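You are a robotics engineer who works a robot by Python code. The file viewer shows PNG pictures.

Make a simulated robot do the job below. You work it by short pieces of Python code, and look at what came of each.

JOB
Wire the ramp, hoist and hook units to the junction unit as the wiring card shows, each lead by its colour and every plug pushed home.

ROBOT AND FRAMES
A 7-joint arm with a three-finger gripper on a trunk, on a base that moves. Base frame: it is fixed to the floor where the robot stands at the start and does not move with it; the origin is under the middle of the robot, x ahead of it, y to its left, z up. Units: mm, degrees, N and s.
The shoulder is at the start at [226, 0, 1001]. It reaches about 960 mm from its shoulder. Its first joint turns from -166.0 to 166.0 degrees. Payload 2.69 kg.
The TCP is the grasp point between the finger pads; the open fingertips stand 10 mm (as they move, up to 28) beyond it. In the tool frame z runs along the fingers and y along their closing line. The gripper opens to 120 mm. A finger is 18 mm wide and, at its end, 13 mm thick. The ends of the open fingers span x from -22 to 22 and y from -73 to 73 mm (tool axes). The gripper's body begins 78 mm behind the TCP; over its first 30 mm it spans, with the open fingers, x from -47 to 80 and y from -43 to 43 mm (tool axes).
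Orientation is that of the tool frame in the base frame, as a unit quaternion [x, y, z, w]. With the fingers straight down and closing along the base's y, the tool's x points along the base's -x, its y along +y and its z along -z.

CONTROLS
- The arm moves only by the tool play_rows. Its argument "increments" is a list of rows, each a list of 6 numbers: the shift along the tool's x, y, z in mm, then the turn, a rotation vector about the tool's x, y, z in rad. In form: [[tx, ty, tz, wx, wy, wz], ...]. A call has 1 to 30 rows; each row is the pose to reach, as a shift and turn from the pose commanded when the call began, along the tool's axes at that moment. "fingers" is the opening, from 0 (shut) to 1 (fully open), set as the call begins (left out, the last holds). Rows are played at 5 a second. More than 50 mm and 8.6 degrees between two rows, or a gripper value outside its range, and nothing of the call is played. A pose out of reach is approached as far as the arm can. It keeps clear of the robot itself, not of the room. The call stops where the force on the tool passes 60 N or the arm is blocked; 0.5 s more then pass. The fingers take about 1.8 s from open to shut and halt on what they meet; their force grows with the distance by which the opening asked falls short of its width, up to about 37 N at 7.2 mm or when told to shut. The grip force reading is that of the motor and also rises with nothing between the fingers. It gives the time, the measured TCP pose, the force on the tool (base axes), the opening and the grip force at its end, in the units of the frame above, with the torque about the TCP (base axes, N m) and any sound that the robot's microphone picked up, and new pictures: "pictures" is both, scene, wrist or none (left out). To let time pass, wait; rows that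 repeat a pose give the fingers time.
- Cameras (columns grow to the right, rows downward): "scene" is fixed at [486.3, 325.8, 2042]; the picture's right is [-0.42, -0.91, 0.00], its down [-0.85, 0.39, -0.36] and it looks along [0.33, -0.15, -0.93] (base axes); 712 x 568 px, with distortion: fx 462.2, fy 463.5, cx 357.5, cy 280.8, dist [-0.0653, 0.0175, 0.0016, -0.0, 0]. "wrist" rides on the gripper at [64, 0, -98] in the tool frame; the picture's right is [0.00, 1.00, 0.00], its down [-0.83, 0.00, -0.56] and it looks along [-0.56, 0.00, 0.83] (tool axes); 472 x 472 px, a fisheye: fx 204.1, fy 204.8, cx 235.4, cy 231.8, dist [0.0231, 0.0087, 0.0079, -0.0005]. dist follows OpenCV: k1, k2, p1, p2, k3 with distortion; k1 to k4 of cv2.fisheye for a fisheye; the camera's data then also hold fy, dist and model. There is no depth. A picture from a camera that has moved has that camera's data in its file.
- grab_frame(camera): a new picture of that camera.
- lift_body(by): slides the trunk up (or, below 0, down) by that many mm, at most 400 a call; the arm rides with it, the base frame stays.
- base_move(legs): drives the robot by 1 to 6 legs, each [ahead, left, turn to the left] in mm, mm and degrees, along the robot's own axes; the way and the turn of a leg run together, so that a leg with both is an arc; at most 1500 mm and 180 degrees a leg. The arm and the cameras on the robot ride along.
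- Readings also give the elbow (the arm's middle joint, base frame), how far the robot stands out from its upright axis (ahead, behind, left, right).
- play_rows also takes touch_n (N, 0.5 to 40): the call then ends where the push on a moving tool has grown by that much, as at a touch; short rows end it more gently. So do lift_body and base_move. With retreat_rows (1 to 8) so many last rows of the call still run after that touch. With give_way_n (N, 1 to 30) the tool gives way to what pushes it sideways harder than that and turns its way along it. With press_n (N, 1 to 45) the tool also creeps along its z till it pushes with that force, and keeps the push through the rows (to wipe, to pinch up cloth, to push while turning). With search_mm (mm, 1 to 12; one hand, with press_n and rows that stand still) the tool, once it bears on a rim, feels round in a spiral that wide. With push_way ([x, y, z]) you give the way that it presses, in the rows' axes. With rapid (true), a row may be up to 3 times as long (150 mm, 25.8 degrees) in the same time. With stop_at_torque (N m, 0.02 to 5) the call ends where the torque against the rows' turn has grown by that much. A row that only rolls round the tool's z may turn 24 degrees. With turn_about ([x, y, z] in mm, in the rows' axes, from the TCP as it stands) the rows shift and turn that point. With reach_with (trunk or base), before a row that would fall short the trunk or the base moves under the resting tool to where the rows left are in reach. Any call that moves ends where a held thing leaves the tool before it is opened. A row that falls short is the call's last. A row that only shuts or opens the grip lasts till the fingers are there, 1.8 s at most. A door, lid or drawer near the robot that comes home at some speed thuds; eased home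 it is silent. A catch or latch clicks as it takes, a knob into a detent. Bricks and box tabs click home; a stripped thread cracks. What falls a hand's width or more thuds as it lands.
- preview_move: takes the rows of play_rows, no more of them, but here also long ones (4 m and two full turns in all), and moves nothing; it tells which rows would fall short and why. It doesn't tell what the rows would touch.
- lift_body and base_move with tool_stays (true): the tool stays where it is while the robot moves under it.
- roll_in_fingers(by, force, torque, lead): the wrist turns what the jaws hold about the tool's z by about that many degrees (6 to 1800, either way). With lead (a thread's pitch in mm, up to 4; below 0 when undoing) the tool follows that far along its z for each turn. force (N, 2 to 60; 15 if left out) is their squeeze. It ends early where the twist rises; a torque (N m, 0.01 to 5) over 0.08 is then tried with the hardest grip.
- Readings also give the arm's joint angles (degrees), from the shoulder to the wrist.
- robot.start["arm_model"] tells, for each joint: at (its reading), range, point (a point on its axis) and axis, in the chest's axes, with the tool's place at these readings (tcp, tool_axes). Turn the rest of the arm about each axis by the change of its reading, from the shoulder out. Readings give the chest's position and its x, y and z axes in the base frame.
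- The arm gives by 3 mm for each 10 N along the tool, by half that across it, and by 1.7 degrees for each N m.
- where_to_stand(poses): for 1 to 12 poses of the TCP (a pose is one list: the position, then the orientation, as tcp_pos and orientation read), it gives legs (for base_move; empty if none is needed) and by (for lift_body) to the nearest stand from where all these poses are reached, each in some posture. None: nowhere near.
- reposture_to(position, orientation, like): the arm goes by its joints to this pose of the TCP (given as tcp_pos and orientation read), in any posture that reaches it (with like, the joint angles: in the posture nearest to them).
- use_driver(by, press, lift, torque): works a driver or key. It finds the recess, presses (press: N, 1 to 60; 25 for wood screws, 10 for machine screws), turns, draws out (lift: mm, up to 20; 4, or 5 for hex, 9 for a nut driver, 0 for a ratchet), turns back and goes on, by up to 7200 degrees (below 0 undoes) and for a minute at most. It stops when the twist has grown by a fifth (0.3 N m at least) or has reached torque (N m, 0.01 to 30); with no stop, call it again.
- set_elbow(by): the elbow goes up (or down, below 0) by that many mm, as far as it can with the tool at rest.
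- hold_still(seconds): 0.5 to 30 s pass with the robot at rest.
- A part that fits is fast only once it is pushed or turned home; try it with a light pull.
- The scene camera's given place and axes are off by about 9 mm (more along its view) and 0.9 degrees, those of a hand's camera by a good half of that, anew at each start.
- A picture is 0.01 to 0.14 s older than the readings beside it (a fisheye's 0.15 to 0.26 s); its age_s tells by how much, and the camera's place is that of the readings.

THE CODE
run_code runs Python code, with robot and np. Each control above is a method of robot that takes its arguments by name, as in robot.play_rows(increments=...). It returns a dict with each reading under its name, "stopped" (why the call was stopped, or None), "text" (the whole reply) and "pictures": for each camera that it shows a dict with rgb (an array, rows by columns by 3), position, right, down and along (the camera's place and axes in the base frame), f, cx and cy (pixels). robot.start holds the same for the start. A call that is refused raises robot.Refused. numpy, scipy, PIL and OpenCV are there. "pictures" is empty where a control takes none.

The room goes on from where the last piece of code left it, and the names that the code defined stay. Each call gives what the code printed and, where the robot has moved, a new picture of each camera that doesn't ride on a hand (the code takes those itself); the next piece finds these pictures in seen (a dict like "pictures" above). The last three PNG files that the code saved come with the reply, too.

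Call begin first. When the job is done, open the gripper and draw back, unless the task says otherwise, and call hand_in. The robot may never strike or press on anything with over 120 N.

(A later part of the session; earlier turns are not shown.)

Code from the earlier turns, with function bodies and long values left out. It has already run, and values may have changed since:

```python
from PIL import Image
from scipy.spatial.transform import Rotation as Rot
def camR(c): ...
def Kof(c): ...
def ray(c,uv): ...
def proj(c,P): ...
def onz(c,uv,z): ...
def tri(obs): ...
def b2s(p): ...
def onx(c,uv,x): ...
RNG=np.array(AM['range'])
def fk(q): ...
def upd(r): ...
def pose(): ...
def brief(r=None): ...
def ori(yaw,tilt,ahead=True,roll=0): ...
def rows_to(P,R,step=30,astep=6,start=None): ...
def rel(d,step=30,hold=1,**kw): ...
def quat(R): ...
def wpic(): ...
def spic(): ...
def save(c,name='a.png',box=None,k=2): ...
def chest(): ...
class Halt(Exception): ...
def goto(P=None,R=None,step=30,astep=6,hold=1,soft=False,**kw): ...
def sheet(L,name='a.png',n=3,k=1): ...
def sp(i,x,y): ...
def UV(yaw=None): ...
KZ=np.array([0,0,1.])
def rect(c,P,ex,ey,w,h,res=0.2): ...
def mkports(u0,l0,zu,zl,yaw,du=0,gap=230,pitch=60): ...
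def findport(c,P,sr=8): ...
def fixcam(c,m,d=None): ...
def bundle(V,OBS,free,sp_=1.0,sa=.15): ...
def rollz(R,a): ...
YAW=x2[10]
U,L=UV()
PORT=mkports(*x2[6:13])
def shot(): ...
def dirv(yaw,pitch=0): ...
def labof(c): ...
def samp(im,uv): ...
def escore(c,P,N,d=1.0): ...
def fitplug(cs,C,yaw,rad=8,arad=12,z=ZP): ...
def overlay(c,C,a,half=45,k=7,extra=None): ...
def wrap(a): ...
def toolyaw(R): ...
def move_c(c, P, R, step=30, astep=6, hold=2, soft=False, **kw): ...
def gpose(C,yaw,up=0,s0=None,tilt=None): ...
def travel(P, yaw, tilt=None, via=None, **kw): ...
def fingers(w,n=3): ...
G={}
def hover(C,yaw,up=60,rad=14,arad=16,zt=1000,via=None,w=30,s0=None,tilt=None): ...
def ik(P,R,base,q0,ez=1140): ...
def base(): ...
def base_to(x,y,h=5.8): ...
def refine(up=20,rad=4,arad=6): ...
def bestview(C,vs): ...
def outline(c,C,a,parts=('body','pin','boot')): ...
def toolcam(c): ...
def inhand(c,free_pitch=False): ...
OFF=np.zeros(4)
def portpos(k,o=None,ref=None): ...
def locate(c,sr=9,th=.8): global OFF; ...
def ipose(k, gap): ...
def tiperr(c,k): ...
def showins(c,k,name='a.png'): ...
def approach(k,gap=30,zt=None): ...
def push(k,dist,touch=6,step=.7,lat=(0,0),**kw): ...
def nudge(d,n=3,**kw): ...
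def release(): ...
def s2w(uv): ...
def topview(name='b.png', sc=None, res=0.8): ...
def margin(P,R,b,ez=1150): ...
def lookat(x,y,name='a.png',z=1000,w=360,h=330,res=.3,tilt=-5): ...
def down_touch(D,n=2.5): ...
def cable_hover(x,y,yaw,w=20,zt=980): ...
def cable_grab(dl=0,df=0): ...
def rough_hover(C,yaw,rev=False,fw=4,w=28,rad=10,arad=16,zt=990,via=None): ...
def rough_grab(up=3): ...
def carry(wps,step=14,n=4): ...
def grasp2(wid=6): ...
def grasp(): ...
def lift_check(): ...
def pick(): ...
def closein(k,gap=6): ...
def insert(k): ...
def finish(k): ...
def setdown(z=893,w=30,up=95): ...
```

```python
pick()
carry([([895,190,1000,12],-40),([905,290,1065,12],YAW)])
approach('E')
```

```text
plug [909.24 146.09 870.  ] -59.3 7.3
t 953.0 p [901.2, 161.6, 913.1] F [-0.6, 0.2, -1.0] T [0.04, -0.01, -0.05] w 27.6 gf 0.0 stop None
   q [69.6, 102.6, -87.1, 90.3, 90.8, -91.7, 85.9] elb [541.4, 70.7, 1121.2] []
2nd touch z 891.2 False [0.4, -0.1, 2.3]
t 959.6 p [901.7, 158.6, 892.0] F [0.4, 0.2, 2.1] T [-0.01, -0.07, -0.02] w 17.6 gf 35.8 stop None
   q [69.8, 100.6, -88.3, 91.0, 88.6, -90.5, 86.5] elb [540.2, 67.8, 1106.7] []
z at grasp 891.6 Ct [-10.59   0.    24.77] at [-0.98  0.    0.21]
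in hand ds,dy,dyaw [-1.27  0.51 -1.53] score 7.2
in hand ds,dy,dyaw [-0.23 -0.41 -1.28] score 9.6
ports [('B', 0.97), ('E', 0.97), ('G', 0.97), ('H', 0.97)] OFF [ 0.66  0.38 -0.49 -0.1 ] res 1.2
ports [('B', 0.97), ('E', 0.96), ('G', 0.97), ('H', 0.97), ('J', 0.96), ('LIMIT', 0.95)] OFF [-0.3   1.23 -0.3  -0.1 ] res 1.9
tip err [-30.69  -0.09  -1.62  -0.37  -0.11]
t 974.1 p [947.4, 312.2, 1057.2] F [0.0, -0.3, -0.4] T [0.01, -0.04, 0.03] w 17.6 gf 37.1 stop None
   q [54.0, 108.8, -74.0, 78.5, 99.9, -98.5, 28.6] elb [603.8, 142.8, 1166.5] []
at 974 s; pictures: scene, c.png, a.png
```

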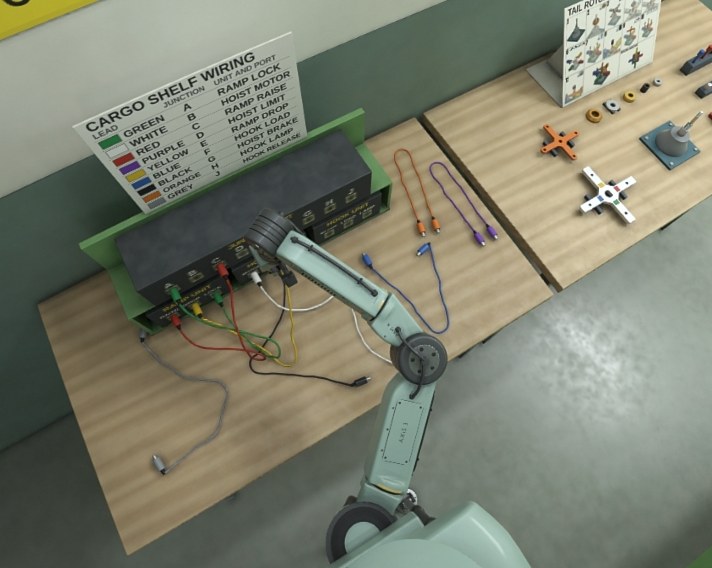

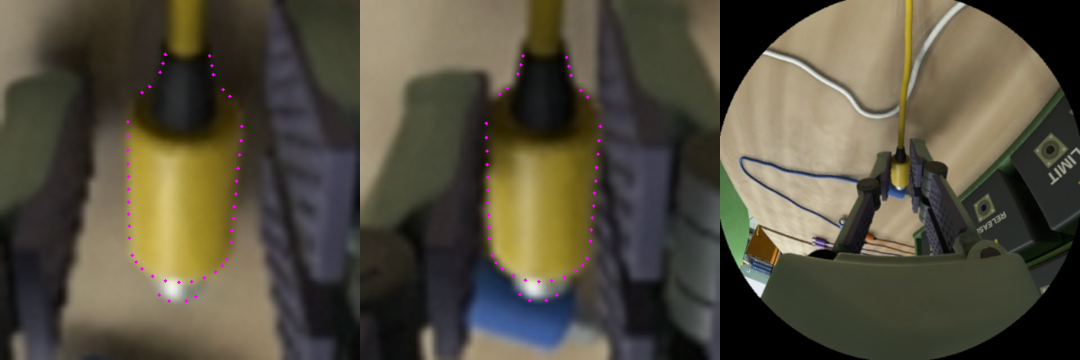

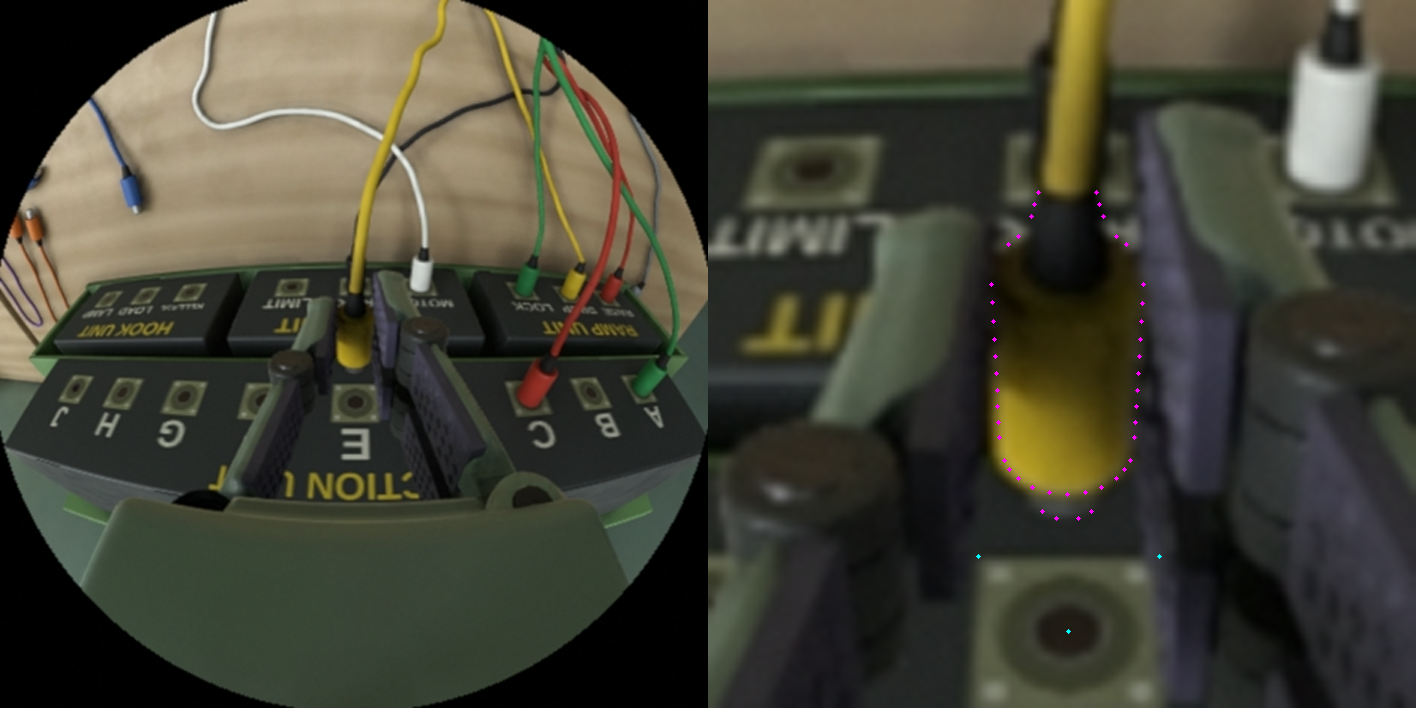

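```python
insert('E'); import shutil; shutil.copy('a.png','b.png')
print(margin(*gpose([610,107],-140,0),base()),margin(*gpose([610,107],-140,100),base()))
travel([760,160,1110],-30); travel([680,130,1020],-100)
hover([610,108],-138,zt=990,w=28)
```

```text
ports [('B', 0.96), ('G', 0.96), ('H', 0.95), ('J', 0.95), ('LIMIT', 0.96), ('RELEASE', 0.94)] OFF [ 0.47 -0.57 -0.54  0.  ] res 1.8
tip err [-4.96  0.81  1.35 -0.06 -0.01]
push F(u,l,z) [-2.71  1.98 -2.7 ] | []
seated [10.37 -0.12  0.09  0.07 -0.92] snap True T [-0.01, 0.41, 0.07]
depth:force 3.0:-3,2,-2 z60| 3.6:-2,2,-2 z60| 5.4:-5,2,-2 z60| 6.3:-4,1,0 z59| 6.8:-6,1,-1 z59| 7.6:-8,2,-2 z59| 8.1:-10,0,-2 z60| 7.5:-12,2,-2 z58| 9.1:-10,1,-2 z60| 10.2:-9,-1,-1 z61*| 10.6:-12,2,-1 z61| 10.5:-15,0,0 z61| 11.5:-20,1,-1 z60| 11.6:-5,0,2 z59| 12.4:0,1,2 z59| 12.4:3,0,2 z59| 12.4:1,0,3 z59|
t 993.1 p [987.2, 317.4, 1058.1] F [0.4, -0.8, -0.3] T [0.02, 0.02, 0.01] w 29.1 gf 0.3 stop None
   q [47.2, 108.7, -76.4, 67.3, 97.9, -97.9, 23.2] elb [629.6, 174.4, 1158.4] []
ports [('B', 0.97), ('G', 0.97), ('H', 0.97), ('J', 0.94)] OFF [1.96 0.16 0.26 0.01] res 0.5
(np.float64(7.658800133057213), array([106.26, 108.23, -84.35, 125.23, 104.91, -95.59, 164.34])) (np.float64(4.057110153907999), array([ 104.69,  106.76,  -68.96,  118.69,  111.7 , -110.94,  163.74]))
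plug [613.98 108.6  870.  ] -137.0 5.2
t 1004.7 p [620.0, 119.4, 952.8] F [0.4, 0.3, 0.3] T [-0.02, 0.04, 0.01] w 28.5 gf 0.1 stop None
   q [107.9, 108.7, -75.4, 124.1, 109.8, -102.5, 161.9] elb [318.3, 31.6, 1165.5] []
at 1005 s; pictures: scene, b.png, a.png
```

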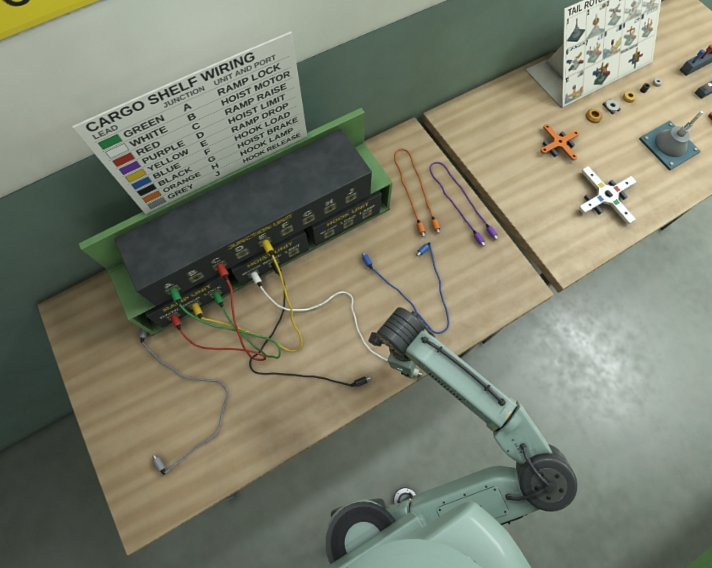

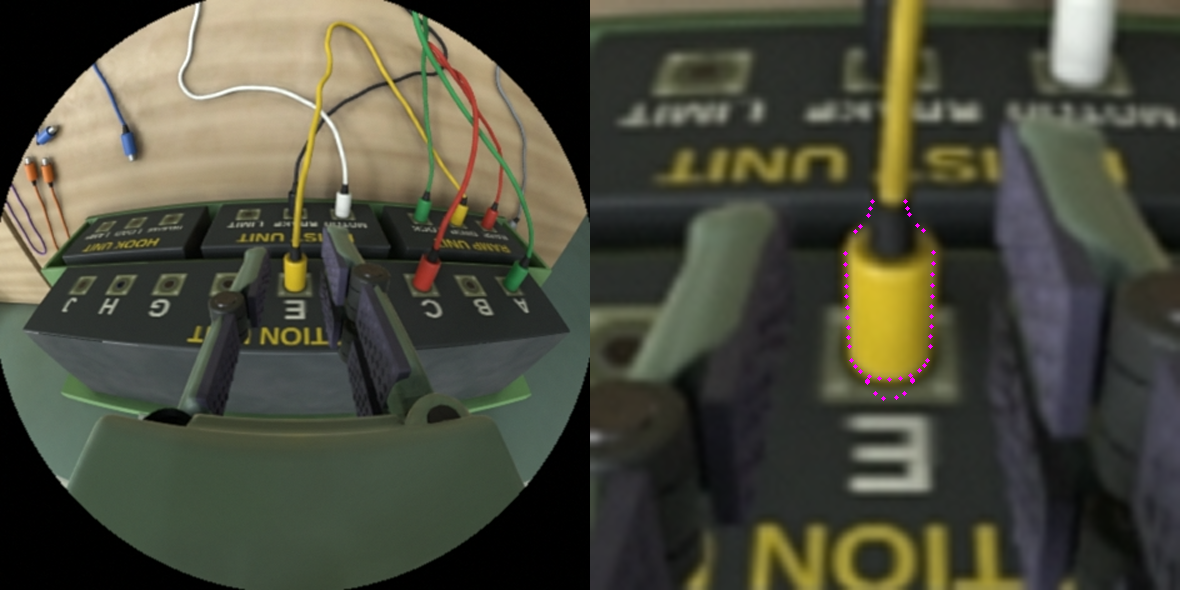

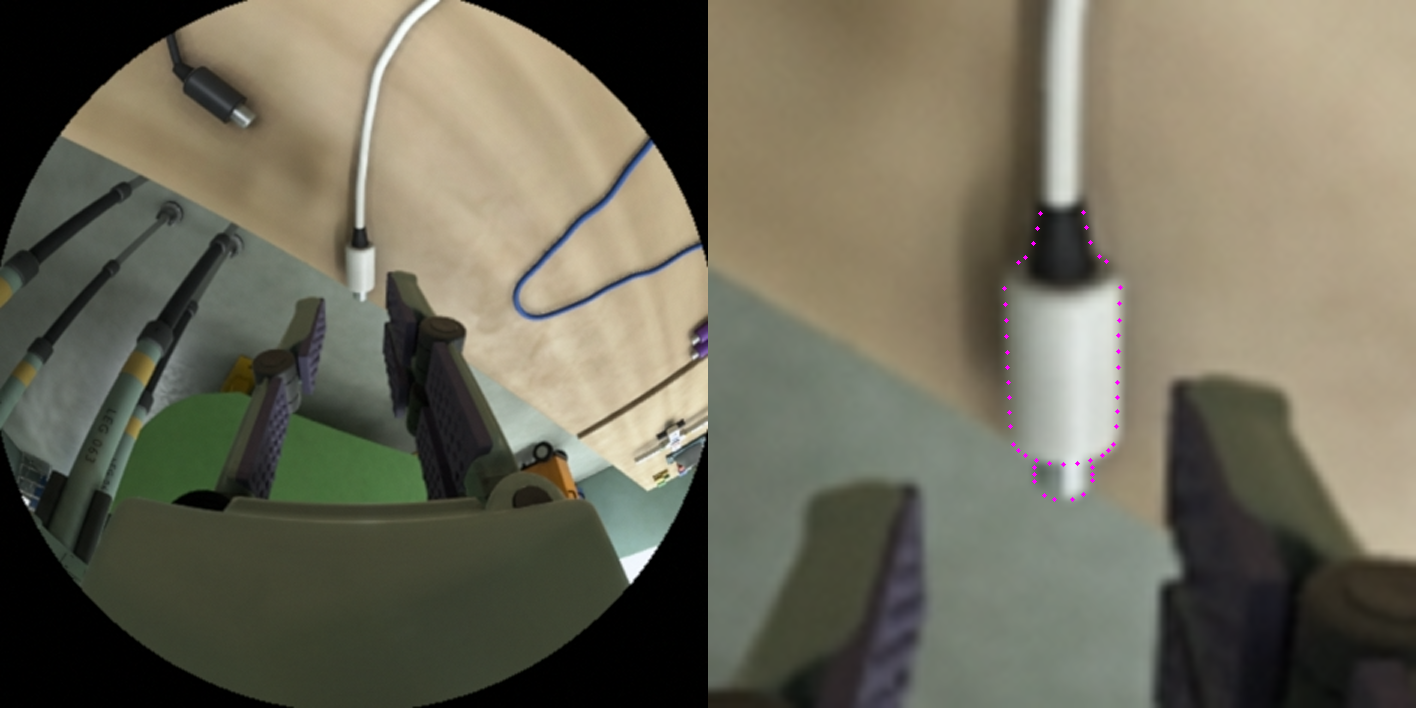

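```python
pick()
wps=[([650,170,990,12],-110),([670,330,1050,15],-50),([720,480,1090,15],0),([870,490,1090,12],YAW)]
for P,y in wps: print(margin(P[:3],ori(y,P[3],False),base(),1200))
carry(wps)
approach('B')
```

```text
plug [614.15 108.81 870.  ] -134.5 4.2
t 1006.1 p [625.4, 118.8, 912.7] F [0.6, 0.6, 0.3] T [-0.03, 0.0, -0.02] w 28.5 gf 0.1 stop None
   q [106.4, 106.5, -80.8, 125.4, 105.3, -99.4, 162.0] elb [322.8, 28.9, 1146.1] []
2nd touch z 895.1 True [-0.6, -0.7, -0.3]
t 1013.0 p [627.5, 119.2, 894.8] F [-0.3, -0.1, 0.7] T [0.0, -0.01, 0.0] w 17.5 gf 34.8 stop None
   q [106.4, 104.8, -82.7, 126.9, 102.1, -98.2, 160.9] elb [325.5, 20.8, 1135.8] []
z at grasp 895.0 Ct [-10.42   0.    25.62] at [-0.98  0.    0.21]
in hand ds,dy,dyaw [-1.43 -0.94 -0.49] score 4.4
in hand ds,dy,dyaw [-0.09 -0.41 -3.17] score 5.3
(np.float64(15.27057724033267), array([101.79, 115.59, -70.82, 123.87, 114.13, -99.73, 141.31]))
(np.float64(10.336711839596646), array([  80.91,  114.16,  -54.67,  129.08,  117.08, -104.66,  111.78]))
(np.float64(12.35499501807422), array([  54.96,  114.24,  -55.69,  117.39,  113.42, -102.65,   77.17]))
(np.float64(15.225764508022905), array([ 42.33, 115.68, -71.76,  88.6 , 106.64, -99.77,  51.82]))
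ports [('B', 0.97), ('D', 0.97), ('F', 0.96)] OFF [ 0.57 -1.49  0.16 -0.11] res 0.3
ports [('B', 0.95), ('D', 0.98), ('F', 0.89)] OFF [ 0.84 -0.17 -0.36 -0.22] res 0.9
tip err [-30.28  -0.26   0.66   0.25  -0.  ]
t 1044.5 p [929.7, 490.0, 1061.2] F [-1.3, 0.0, 0.4] T [0.02, -0.04, -0.03] w 17.3 gf 34.4 stop None
   q [36.2, 108.9, -73.1, 80.4, 97.4, -101.0, 47.1] elb [661.5, 231.4, 1163.2] []
at 1045 s; pictures: scene, c.png, a.png
```

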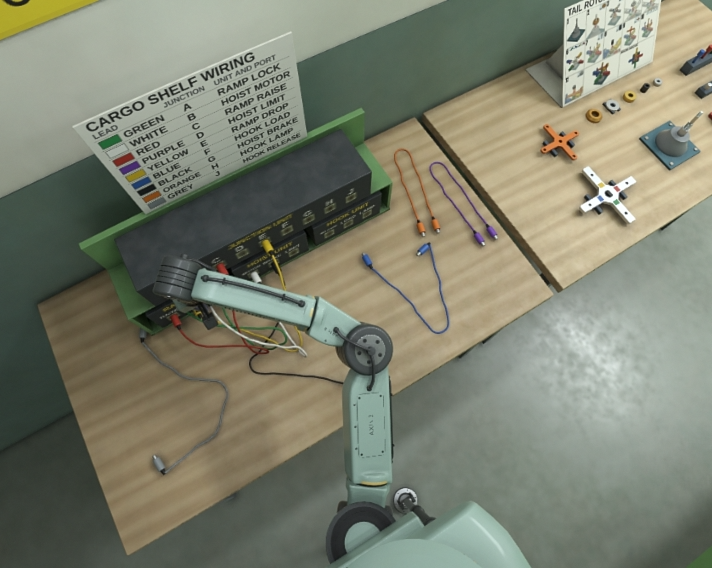

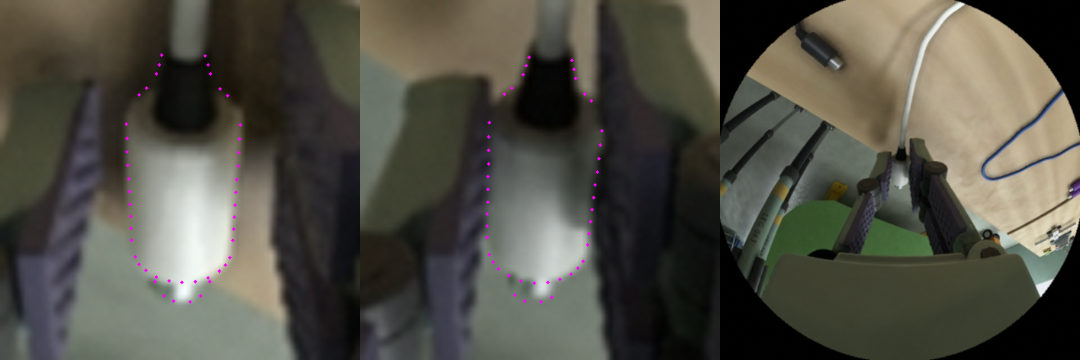

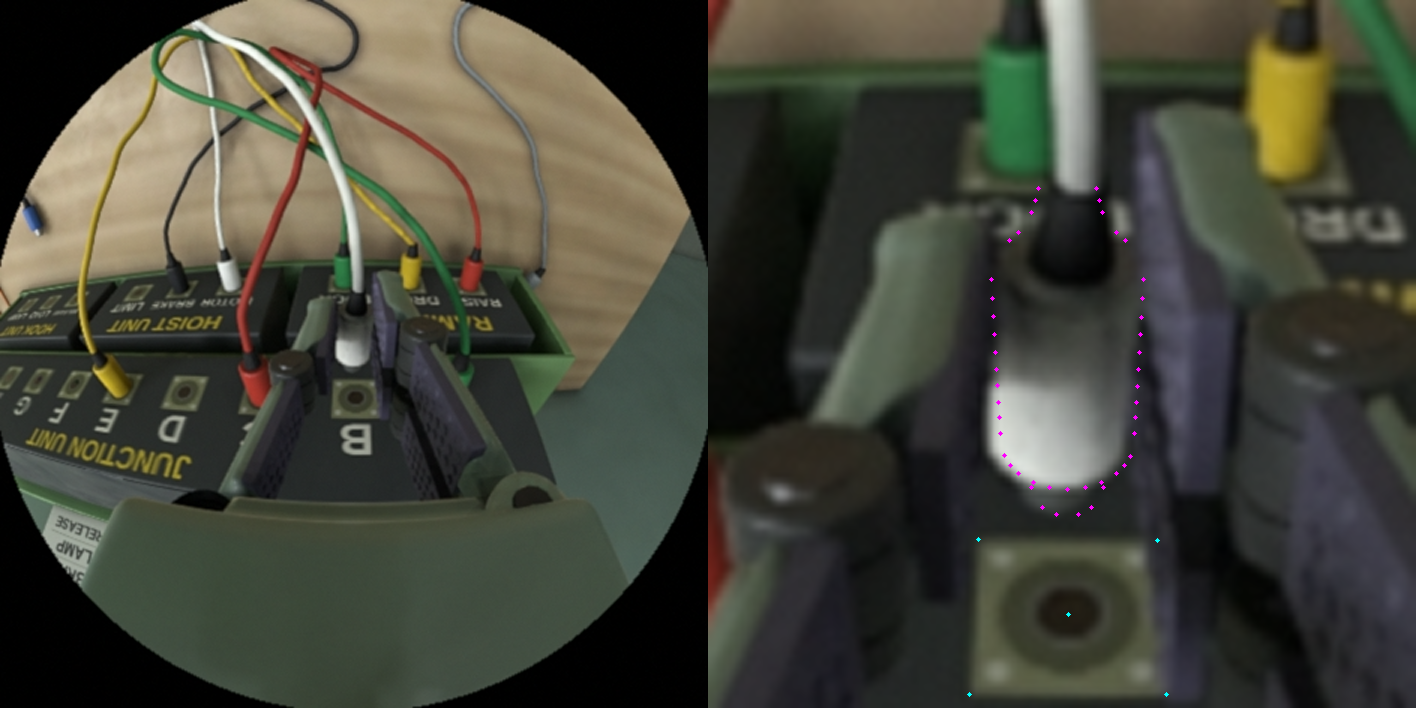

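```python
def ipose(k,gap):
    yaw=YAW+OFF[3]; u=dirv(yaw); tl=np.degrees(np.arctan2(G['at'][2],-G['at'][0]))
    R=ori(yaw,tl,False); a=R@G['at']; R=Rot.from_rotvec(np.cross(a,u)).as_matrix()@R
    R=Rot.from_rotvec(u*np.radians(G.get('lean',0))).as_matrix()@R
    tip=G['Ct']+G['at']*26.3
    return portpos(k)-u*gap-R@tip,R
C_,a_,im_=inhand(G['c']); print(C_,a_,'tip',C_+a_*26.3); Image.fromarray(im_).save('c.png')
```

```text
in hand ds,dy,dyaw [-0.03 -0.37 -3.74] score 6.1
[-9.87 -0.37 25.5 ] [-0.98 -0.07  0.21] tip [-35.54  -2.09  30.93]
at 1045 s; pictures: c.png
```

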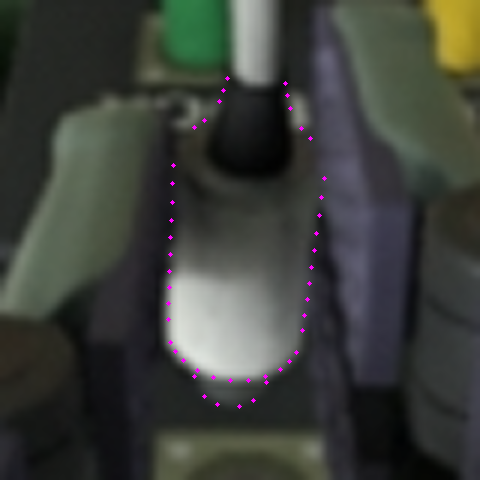

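```python
G['Ct']=np.array([C_[0],-.25,C_[2]]); a_=np.array([a_[0],-.056,a_[2]]); G['at']=a_/np.linalg.norm(a_)
move_c(G['c'],*ipose('B',28)); c=shot(); locate(c,4); G['c']=c; print(tiperr(c,'B'))
insert('B')
travel([800,60,1120],YAW); goto([700,-60,1040]); topview()
```

```text
ports [('B', 0.92), ('D', 0.97), ('F', 0.9)] OFF [ 0.09 -0.59  0.84 -0.04] res 0.5
[-27.23  -0.29  -0.58  -0.25   0.13]
ports [('D', 0.97), ('F', 0.89)] OFF [-0.76  0.52  0.42 -0.04] res 0.9
tip err [-5.26  0.13  0.17  0.19 -0.04]
push F(u,l,z) [-3.51  0.05 -2.3 ] | []
seated [11.33  0.44  0.92  0.45 -1.28] snap True T [-0.08, 0.54, 0.02]
depth:force 3.8:-4,-0,-1 z60| 4.7:-4,1,-2 z61| 5.2:-5,-1,0 z60| 6.1:-6,-0,0 z60| 6.2:-9,-1,0 z60| 6.6:-11,-1,-2 z60| 7.9:-13,-0,-0 z60| 9.1:-10,-1,1 z61| 8.7:-9,-2,1 z62*| 11.3:-11,-1,1 z61| 11.3:-14,-2,-0 z62| 11.3:-15,-0,0 z62| 11.0:-19,-1,0 z62| 11.2:-22,-1,1 z62| 11.1:-8,0,2 z62| 11.0:-2,0,4 z61| 11.3:-1,0,4 z61| 11.3:2,1,2 z61| 11.3:3,2,3 z61|
t 1069.5 p [969.4, 493.8, 1060.8] F [0.8, -0.8, 0.4] T [0.01, 0.02, -0.01] w 28.8 gf 0.0 stop None
   q [31.0, 108.2, -74.8, 69.6, 95.2, -100.7, 37.5] elb [673.9, 256.0, 1158.8] []
ports [('D', 0.97), ('F', 0.95)] OFF [ 0.3   0.42 -0.04  0.05] res 0.1
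at 1078 s; pictures: scene, a.png, b.png
```

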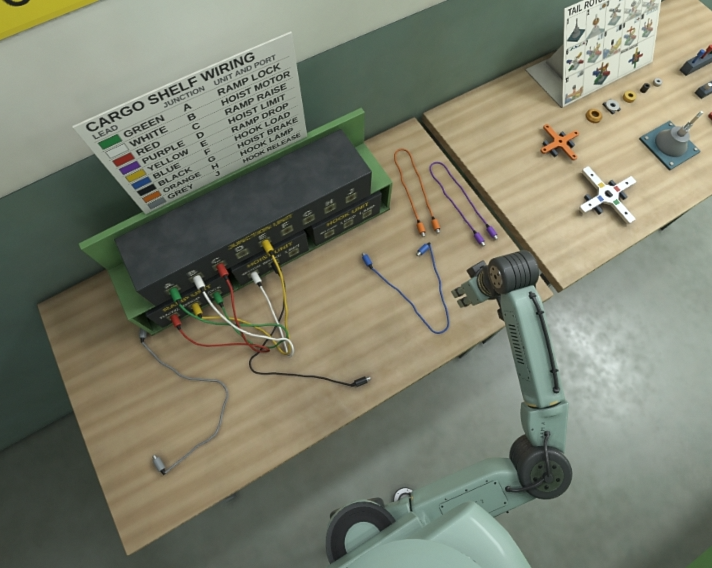

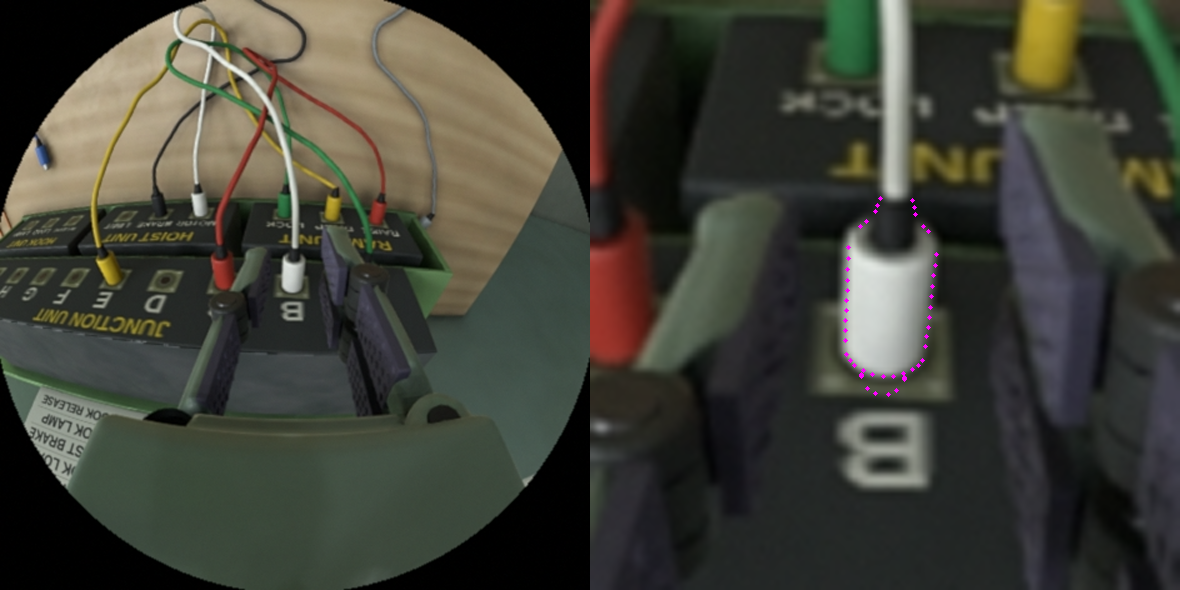

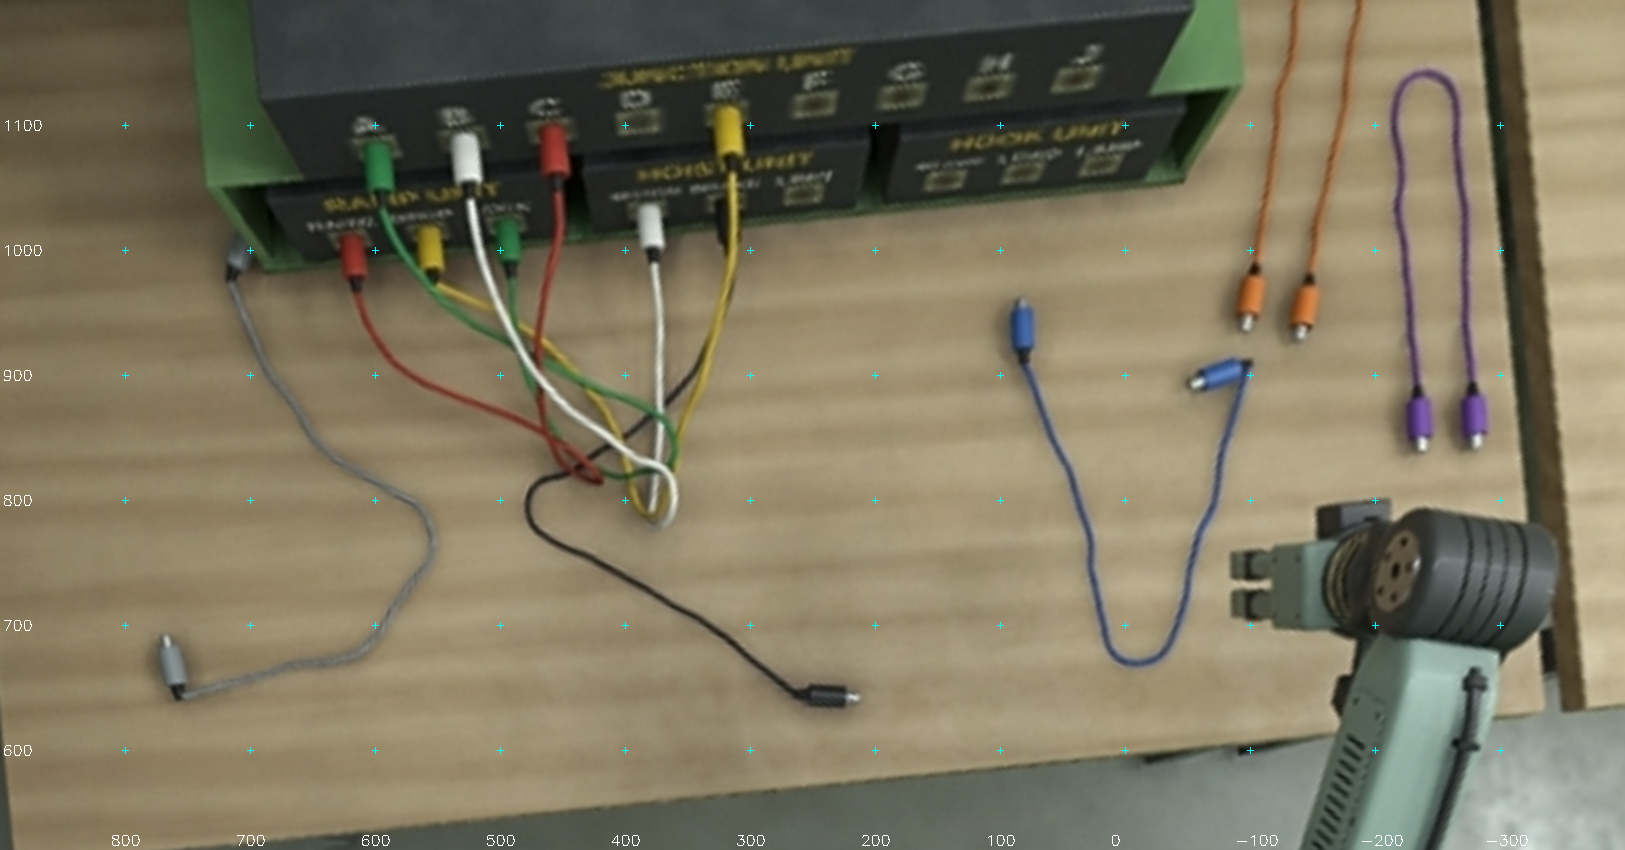

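```python
b=(210,-110,5.8)
def mg(P,R,b):
    best=None
    for j7 in(-150,0,150):
        sh=np.array([b[0]+222,b[1]+23]); d=np.array(P[:2])-sh; az=np.degrees(np.arctan2(d[1],d[0]))
        q,e=ik(P,R,b,np.array([50-az,105,-85,85,100,-90,j7]),1150)
        q[6]=wrap(q[6]); m=min(np.minimum(q-RNG[:,0],RNG[:,1]-q)[[0,2,3,4,5,6]].min(),q[3]-35) if e<1 else -99
        if best is None or m>best[0]: best=(round(m),np.round(q))
    return best
for nm,ps in [('blue',gpose([938,82],0)),('or',gpose([955,-144],168)),('or+',gpose([955,-144],168,100)),('pu',gpose([864,-236],181)),('pu+',gpose([864,-236],181,100))]+[(k,(PORT[k]-U*31+KZ*23,ori(YAW,12,False))) for k in('LOAD','LAMP','LIMIT','D','J')]:
    print(nm,mg(*ps,b))
goto([680,200,1060]); base_to(*b); brief()
hover([938,82],0,zt=1000,w=28); pick()
carry([([925,80,950,12],YAW)]); approach('LOAD')
```

```text
blue (34, array([ 40., 109., -90., 108.,  96., -81.,  74.]))
or (22, array([  52.,  110., -101.,   80.,  120.,  -93., -138.]))
or+ (6, array([  51.,  108.,  -85.,   73.,  115., -109., -136.]))
pu (20, array([  72.,  109.,  -94.,   98.,  114.,  -95., -151.]))
pu+ (5, array([  71.,  108.,  -79.,   92.,  114., -110., -150.]))
LOAD (32, array([ 33., 109., -91.,  87.,  99., -83.,  54.]))
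LAMP (33, array([ 41., 109., -90.,  89., 100., -82.,  49.]))
LIMIT (31, array([  9., 109., -97.,  71., 100., -84.,  62.]))
D (-23, array([ -33.,  106.,  -39.,   12.,   34., -106.,   38.]))
J (11, array([  29.,  107.,  -71.,   76.,   93., -104.,   49.]))
base [ 216.7 -116.1    5.5] None
t 1084.3 p [765.7, -265.2, 1059.9] F [-0.8, 0.1, -0.3] T [-0.01, -0.02, 0.0] w 28.8 gf 0.0 stop None
   q [105.4, 109.4, -57.2, 121.4, 119.2, -94.6, 25.8] elb [414.9, -426.9, 1175.2] []
plug [935.88  83.23 870.  ] 3.2 8.5
t 1088.9 p [922.6, 81.6, 953.7] F [-0.1, -0.2, 0.6] T [0.01, -0.01, 0.02] w 28.8 gf 0.1 stop None
   q [39.5, 107.3, -81.2, 106.3, 97.3, -89.6, 74.1] elb [744.3, -255.7, 1150.7] []
plug [935.61  83.04 870.  ] 2.7 7.8
t 1090.3 p [920.2, 84.3, 914.2] F [-1.4, -0.4, 0.4] T [0.0, -0.03, 0.03] w 28.8 gf 0.1 stop None
   q [39.5, 104.8, -84.7, 108.8, 94.1, -86.6, 72.6] elb [748.0, -259.0, 1133.1] []
2nd touch z 891.9 False [-0.2, 0.6, 1.6]
t 1097.2 p [921.6, 81.8, 891.7] F [-0.8, 1.4, 1.8] T [0.01, 0.01, -0.02] w 17.7 gf 37.1 stop None
   q [39.7, 103.5, -87.0, 109.8, 92.0, -84.7, 73.8] elb [749.9, -260.4, 1123.7] []
z at grasp 891.8 Ct [-10.51   0.    24.85] at [-0.98  0.    0.21]
in hand ds,dy,dyaw [ 0.07 -0.05  0.22] score 7.6
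in hand ds,dy,dyaw [-0.16 -0.1   0.23] score 7.3
ports [('LIMIT', 0.98), ('LOAD', 0.98)] OFF [-0.46 -0.13  1.03 -0.15] res 0.5
ports [('LIMIT', 0.97), ('LOAD', 0.93)] OFF [-0.62 -0.56 -0.21 -0.03] res 0.1
tip err [-30.54  -1.45  -1.09  -0.36   0.1 ]
t 1104.1 p [970.0, 81.3, 928.6] F [0.2, 0.3, -0.2] T [0.01, 0.01, 0.0] w 17.7 gf 37.2 stop None
   q [36.9, 104.4, -84.5, 98.5, 94.2, -87.5, 62.8] elb [754.3, -244.3, 1131.8] []
at 1104 s; pictures: scene, c.png, a.png
```

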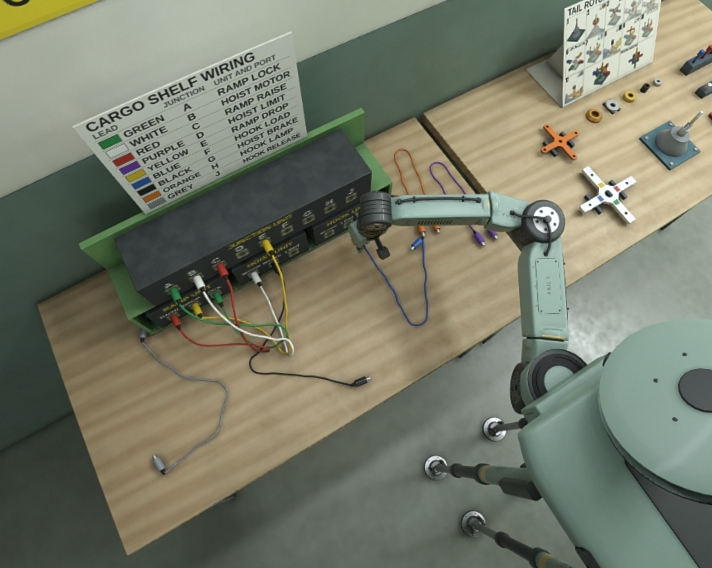

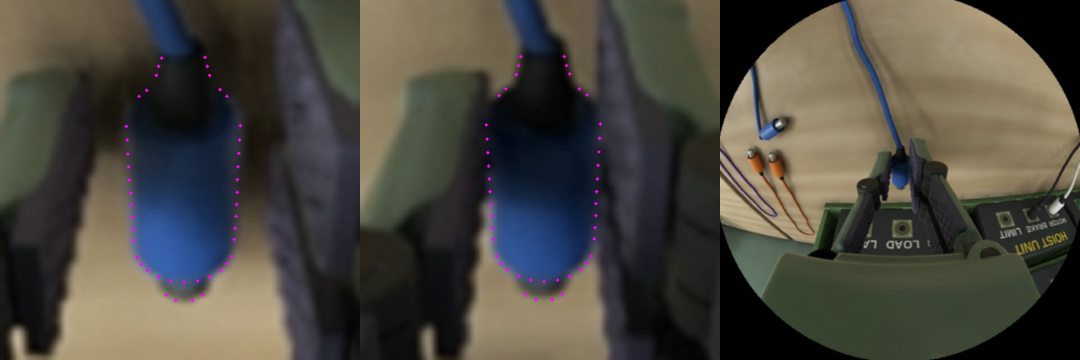

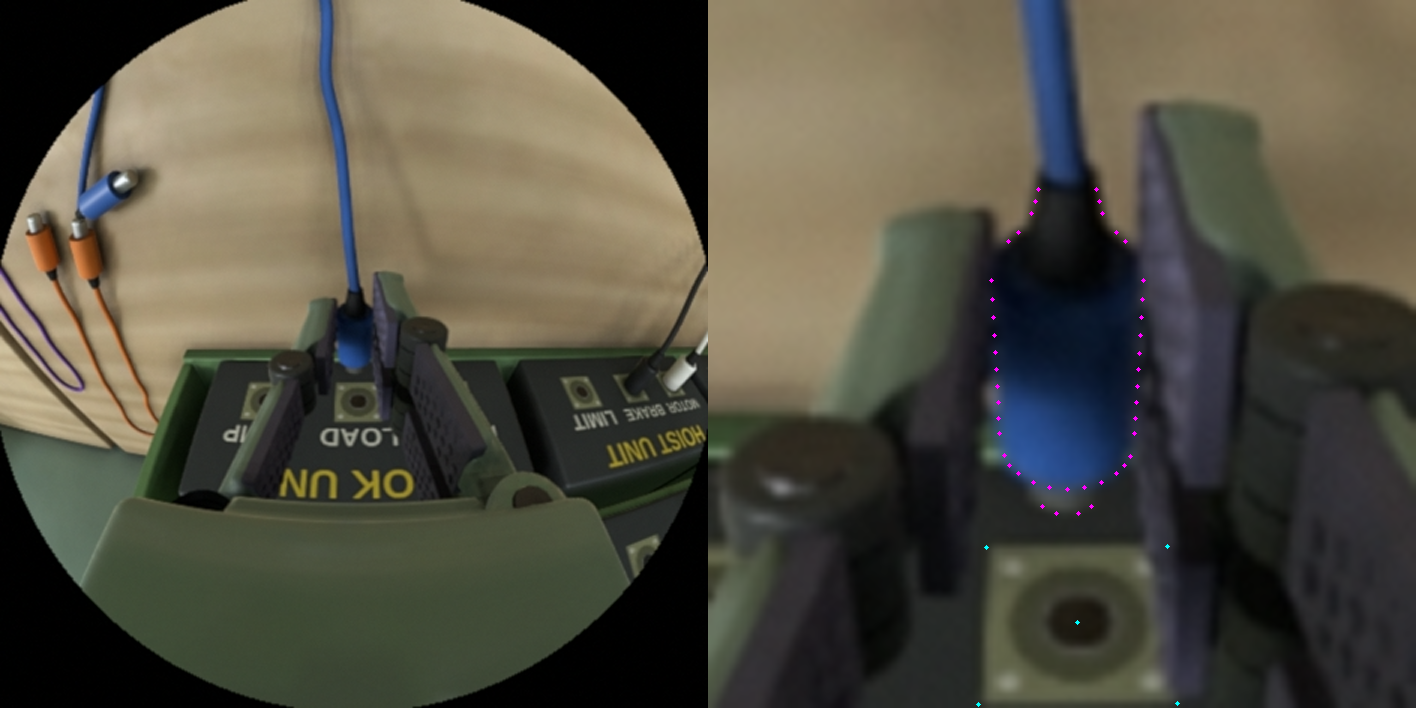

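```python
insert('LOAD')
cA=lookat(860,-90,'b.png',z=1030,w=480,h=400,res=.42)
```

```text
ports [('LIMIT', 0.97)] OFF [ 0.09 -0.97 -0.03 -0.  ] res 0.0
tip err [-5.78  0.81  0.17  0.11 -0.02]
push F(u,l,z) [-2.04  1.71  0.3 ] | []
seated [11.91  1.85  0.61  0.1  -1.02] snap True T [-0.04, 0.31, -0.01]
depth:force 2.6:-2,2,-1 z31| 2.7:-3,1,-0 z31| 3.4:-4,1,0 z32| 5.2:-3,1,-0 z32| 6.5:-7,1,2 z32| 7.0:-7,1,1 z32| 7.8:-9,1,0 z32| 7.3:-12,0,-0 z32| 7.4:-13,1,-1 z32| 10.6:-10,1,-0 z31*| 12.9:-10,1,0 z32| 13.2:-11,1,-0 z32| 13.2:-17,-0,-1 z33| 13.2:-21,-2,-0 z33| 13.2:-5,0,-0 z32| 13.2:-2,-1,-1 z32| 13.3:3,-1,-2 z32| 13.2:0,-0,-3 z32|
t 1124.4 p [1012.8, 88.1, 932.5] F [-0.2, 0.1, 0.1] T [0.03, 0.03, 0.0] w 29.1 gf 0.0 stop None
   q [32.4, 104.3, -86.3, 88.2, 94.3, -87.3, 56.5] elb [766.9, -217.4, 1131.0] []
ports [('LIMIT', 0.97)] OFF [-1.05 -0.86 -0.04  0.01] res 0.0
at 1131 s; pictures: scene, a.png, b.png
```

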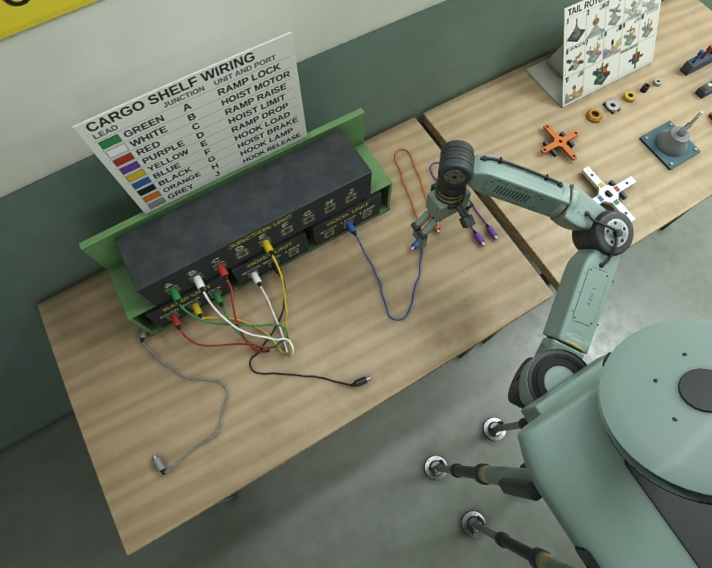

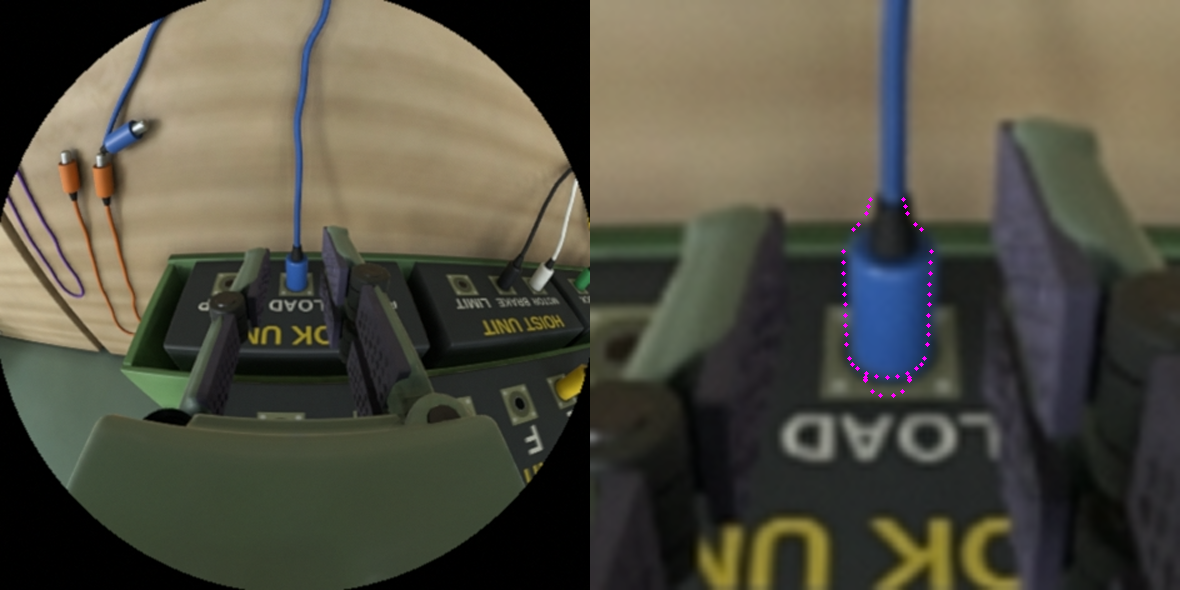

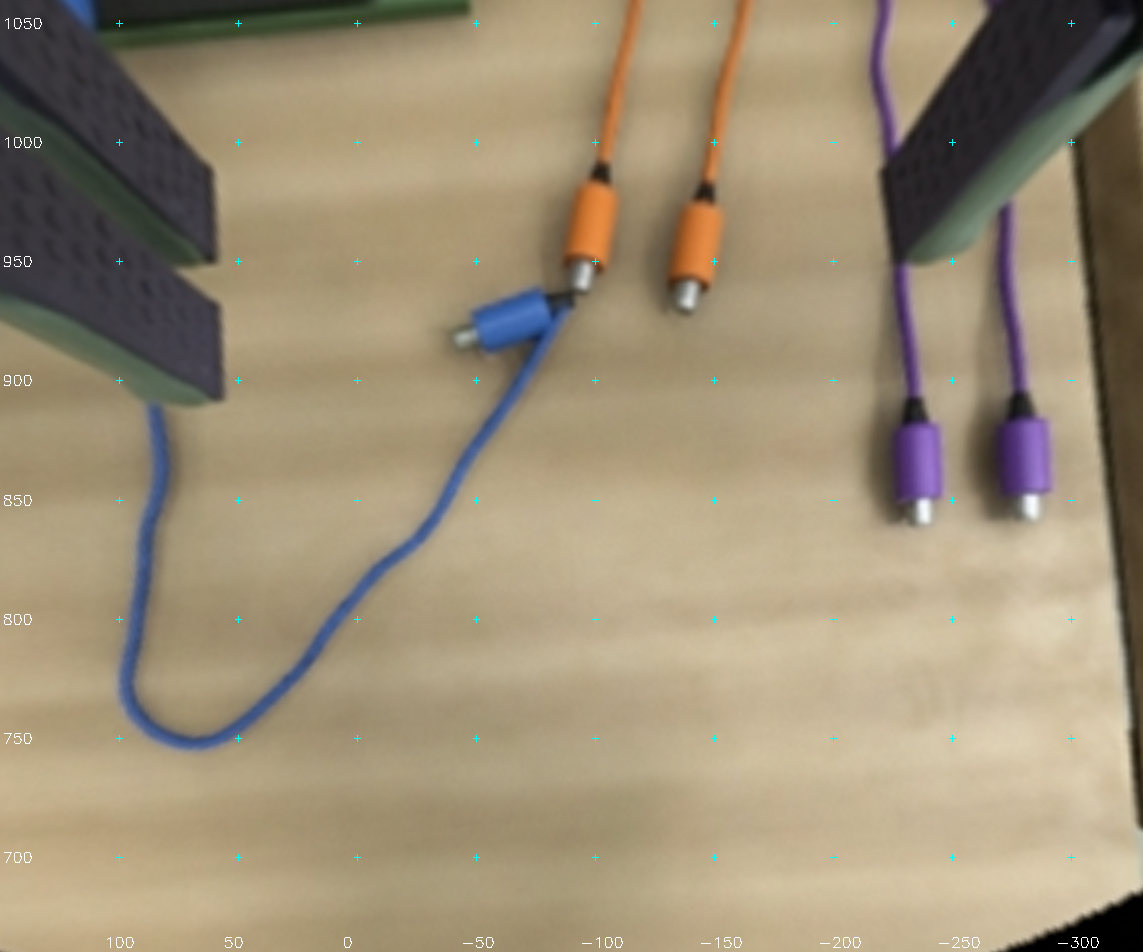

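```python
rough_hover([925,-66],105,fw=7,w=26); rough_grab(up=5)
carry([([905,-55,935],80),([830,-120,935],-30),([715,-165,920],-100)]); setdown(894,up=95)
travel([850,-150,1000],40); travel([950,-150,990],168)
hover([957,-142],170,zt=980,w=28)
```

```text
plug [923.58 -66.93 870.  ] 110.9 8.4
t 1136.0 p [923.0, -58.9, 935.2] F [0.2, 0.2, -0.6] T [-0.01, 0.0, 0.0] w 25.8 gf 0.1 stop None
   q [54.7, 101.8, -79.7, 103.6, 103.8, -96.9, -48.5] elb [696.9, -337.7, 1118.7] []
t 1140.8 p [923.6, -58.9, 894.3] F [-0.1, 0.4, 0.5] T [-0.01, -0.02, 0.0] w 17.5 gf 31.4 stop None
   q [54.9, 98.9, -83.5, 105.3, 100.4, -93.9, -53.9] elb [698.0, -340.0, 1096.8] []
plug [ 954.17 -142.12  870.  ] 169.6 8.0
t 1172.7 p [972.9, -143.0, 954.4] F [-0.1, -0.1, 1.1] T [0.0, -0.01, 0.01] w 27.9 gf 0.0 stop None
   q [51.8, 105.9, -87.2, 78.3, 113.6, -104.8, -135.0] elb [704.7, -321.3, 1134.8] []
at 1173 s; pictures: scene, a.png
```

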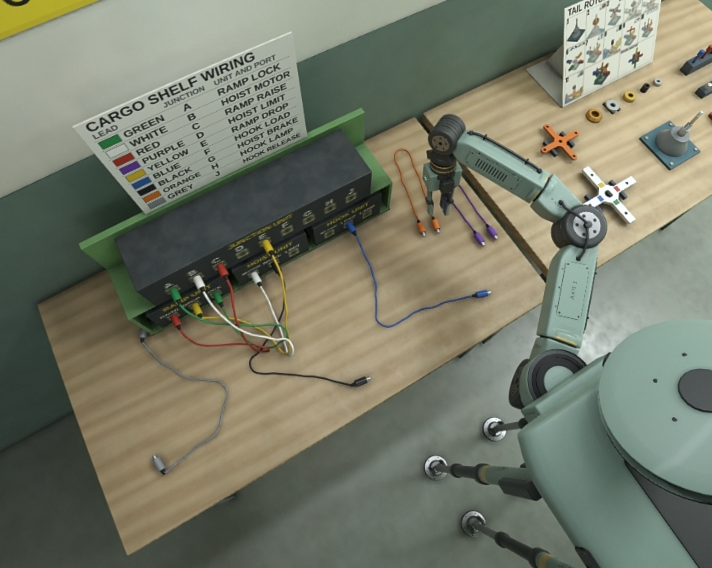

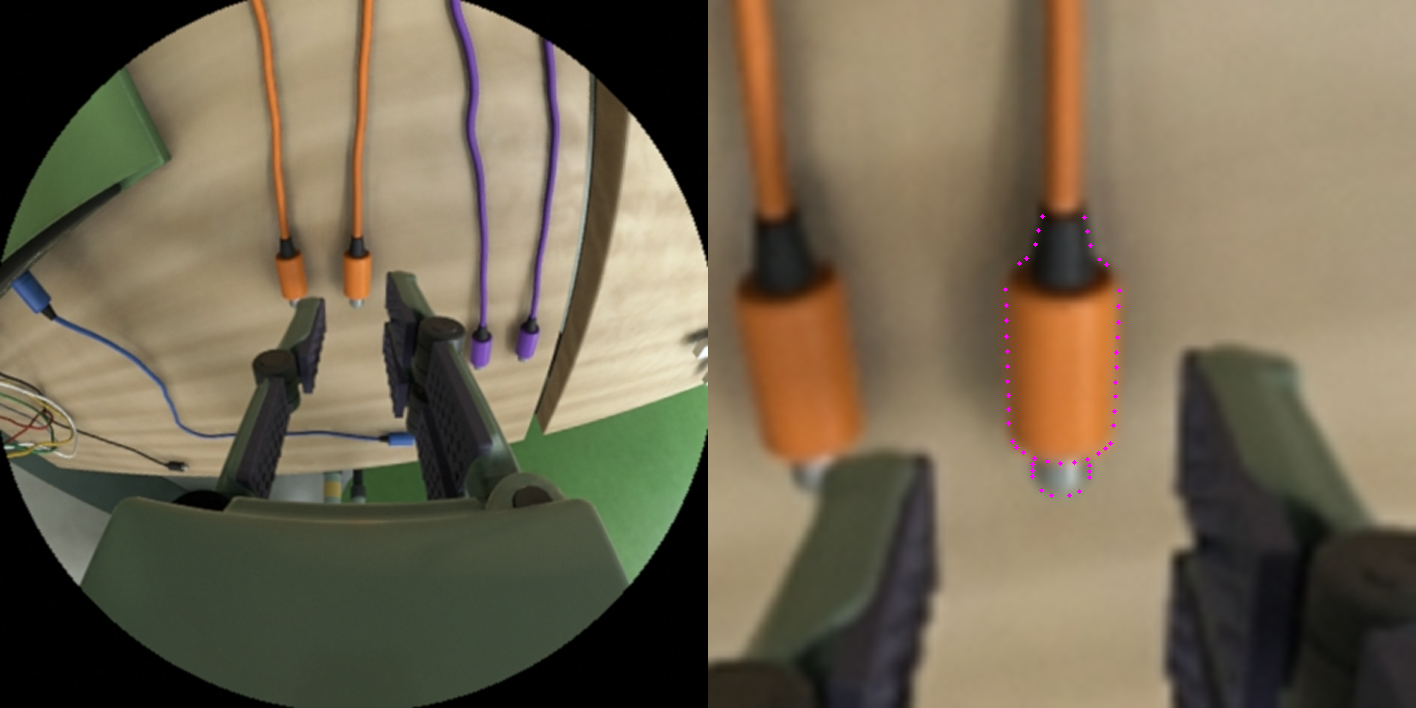

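```python
pick()
carry([([900,-140,960,12],168),([730,-130,980,12],150),([740,-20,990,12],70),([880,15,970,12],YAW)])
approach('LAMP')
```

```text
plug [ 952.36 -140.98  870.  ] 169.4 7.2
t 1174.2 p [969.1, -145.3, 911.7] F [-0.4, 0.5, 0.5] T [-0.01, 0.05, 0.01] w 27.9 gf 0.0 stop None
   q [53.5, 102.8, -89.1, 82.4, 111.0, -100.7, -134.0] elb [699.4, -330.7, 1119.8] []
2nd touch z 891.7 False [0.1, 0.1, 2.9]
t 1181.5 p [969.3, -147.1, 892.3] F [-0.7, -1.6, 1.1] T [-0.07, 0.0, -0.03] w 18.0 gf 36.9 stop None
   q [53.6, 100.7, -89.7, 82.9, 109.3, -99.9, -133.4] elb [701.7, -334.3, 1106.1] []
z at grasp 891.6 Ct [-10.59   0.    24.79] at [-0.98  0.    0.21]
in hand ds,dy,dyaw [-0.28 -0.89 -0.72] score 7.4
in hand ds,dy,dyaw [0.73 0.05 0.43] score 8.6
ports [('LIMIT', 0.97), ('RELEASE', 0.94), ('LAMP', 0.97)] OFF [-0.52 -1.21 -0.01 -0.1 ] res 0.3
ports [('LIMIT', 0.97), ('RELEASE', 0.98), ('LAMP', 0.95)] OFF [0.06 0.42 0.49 0.02] res 0.7
tip err [-30.51   0.48   0.5    0.22  -0.08]
t 1210.2 p [976.3, 23.7, 932.1] F [0.6, 0.1, -0.7] T [0.04, 0.02, 0.02] w 18.0 gf 36.3 stop None
   q [44.5, 105.0, -84.2, 100.4, 95.8, -86.3, 56.7] elb [734.2, -283.6, 1136.3] []
at 1210 s; pictures: scene, c.png, a.png
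```

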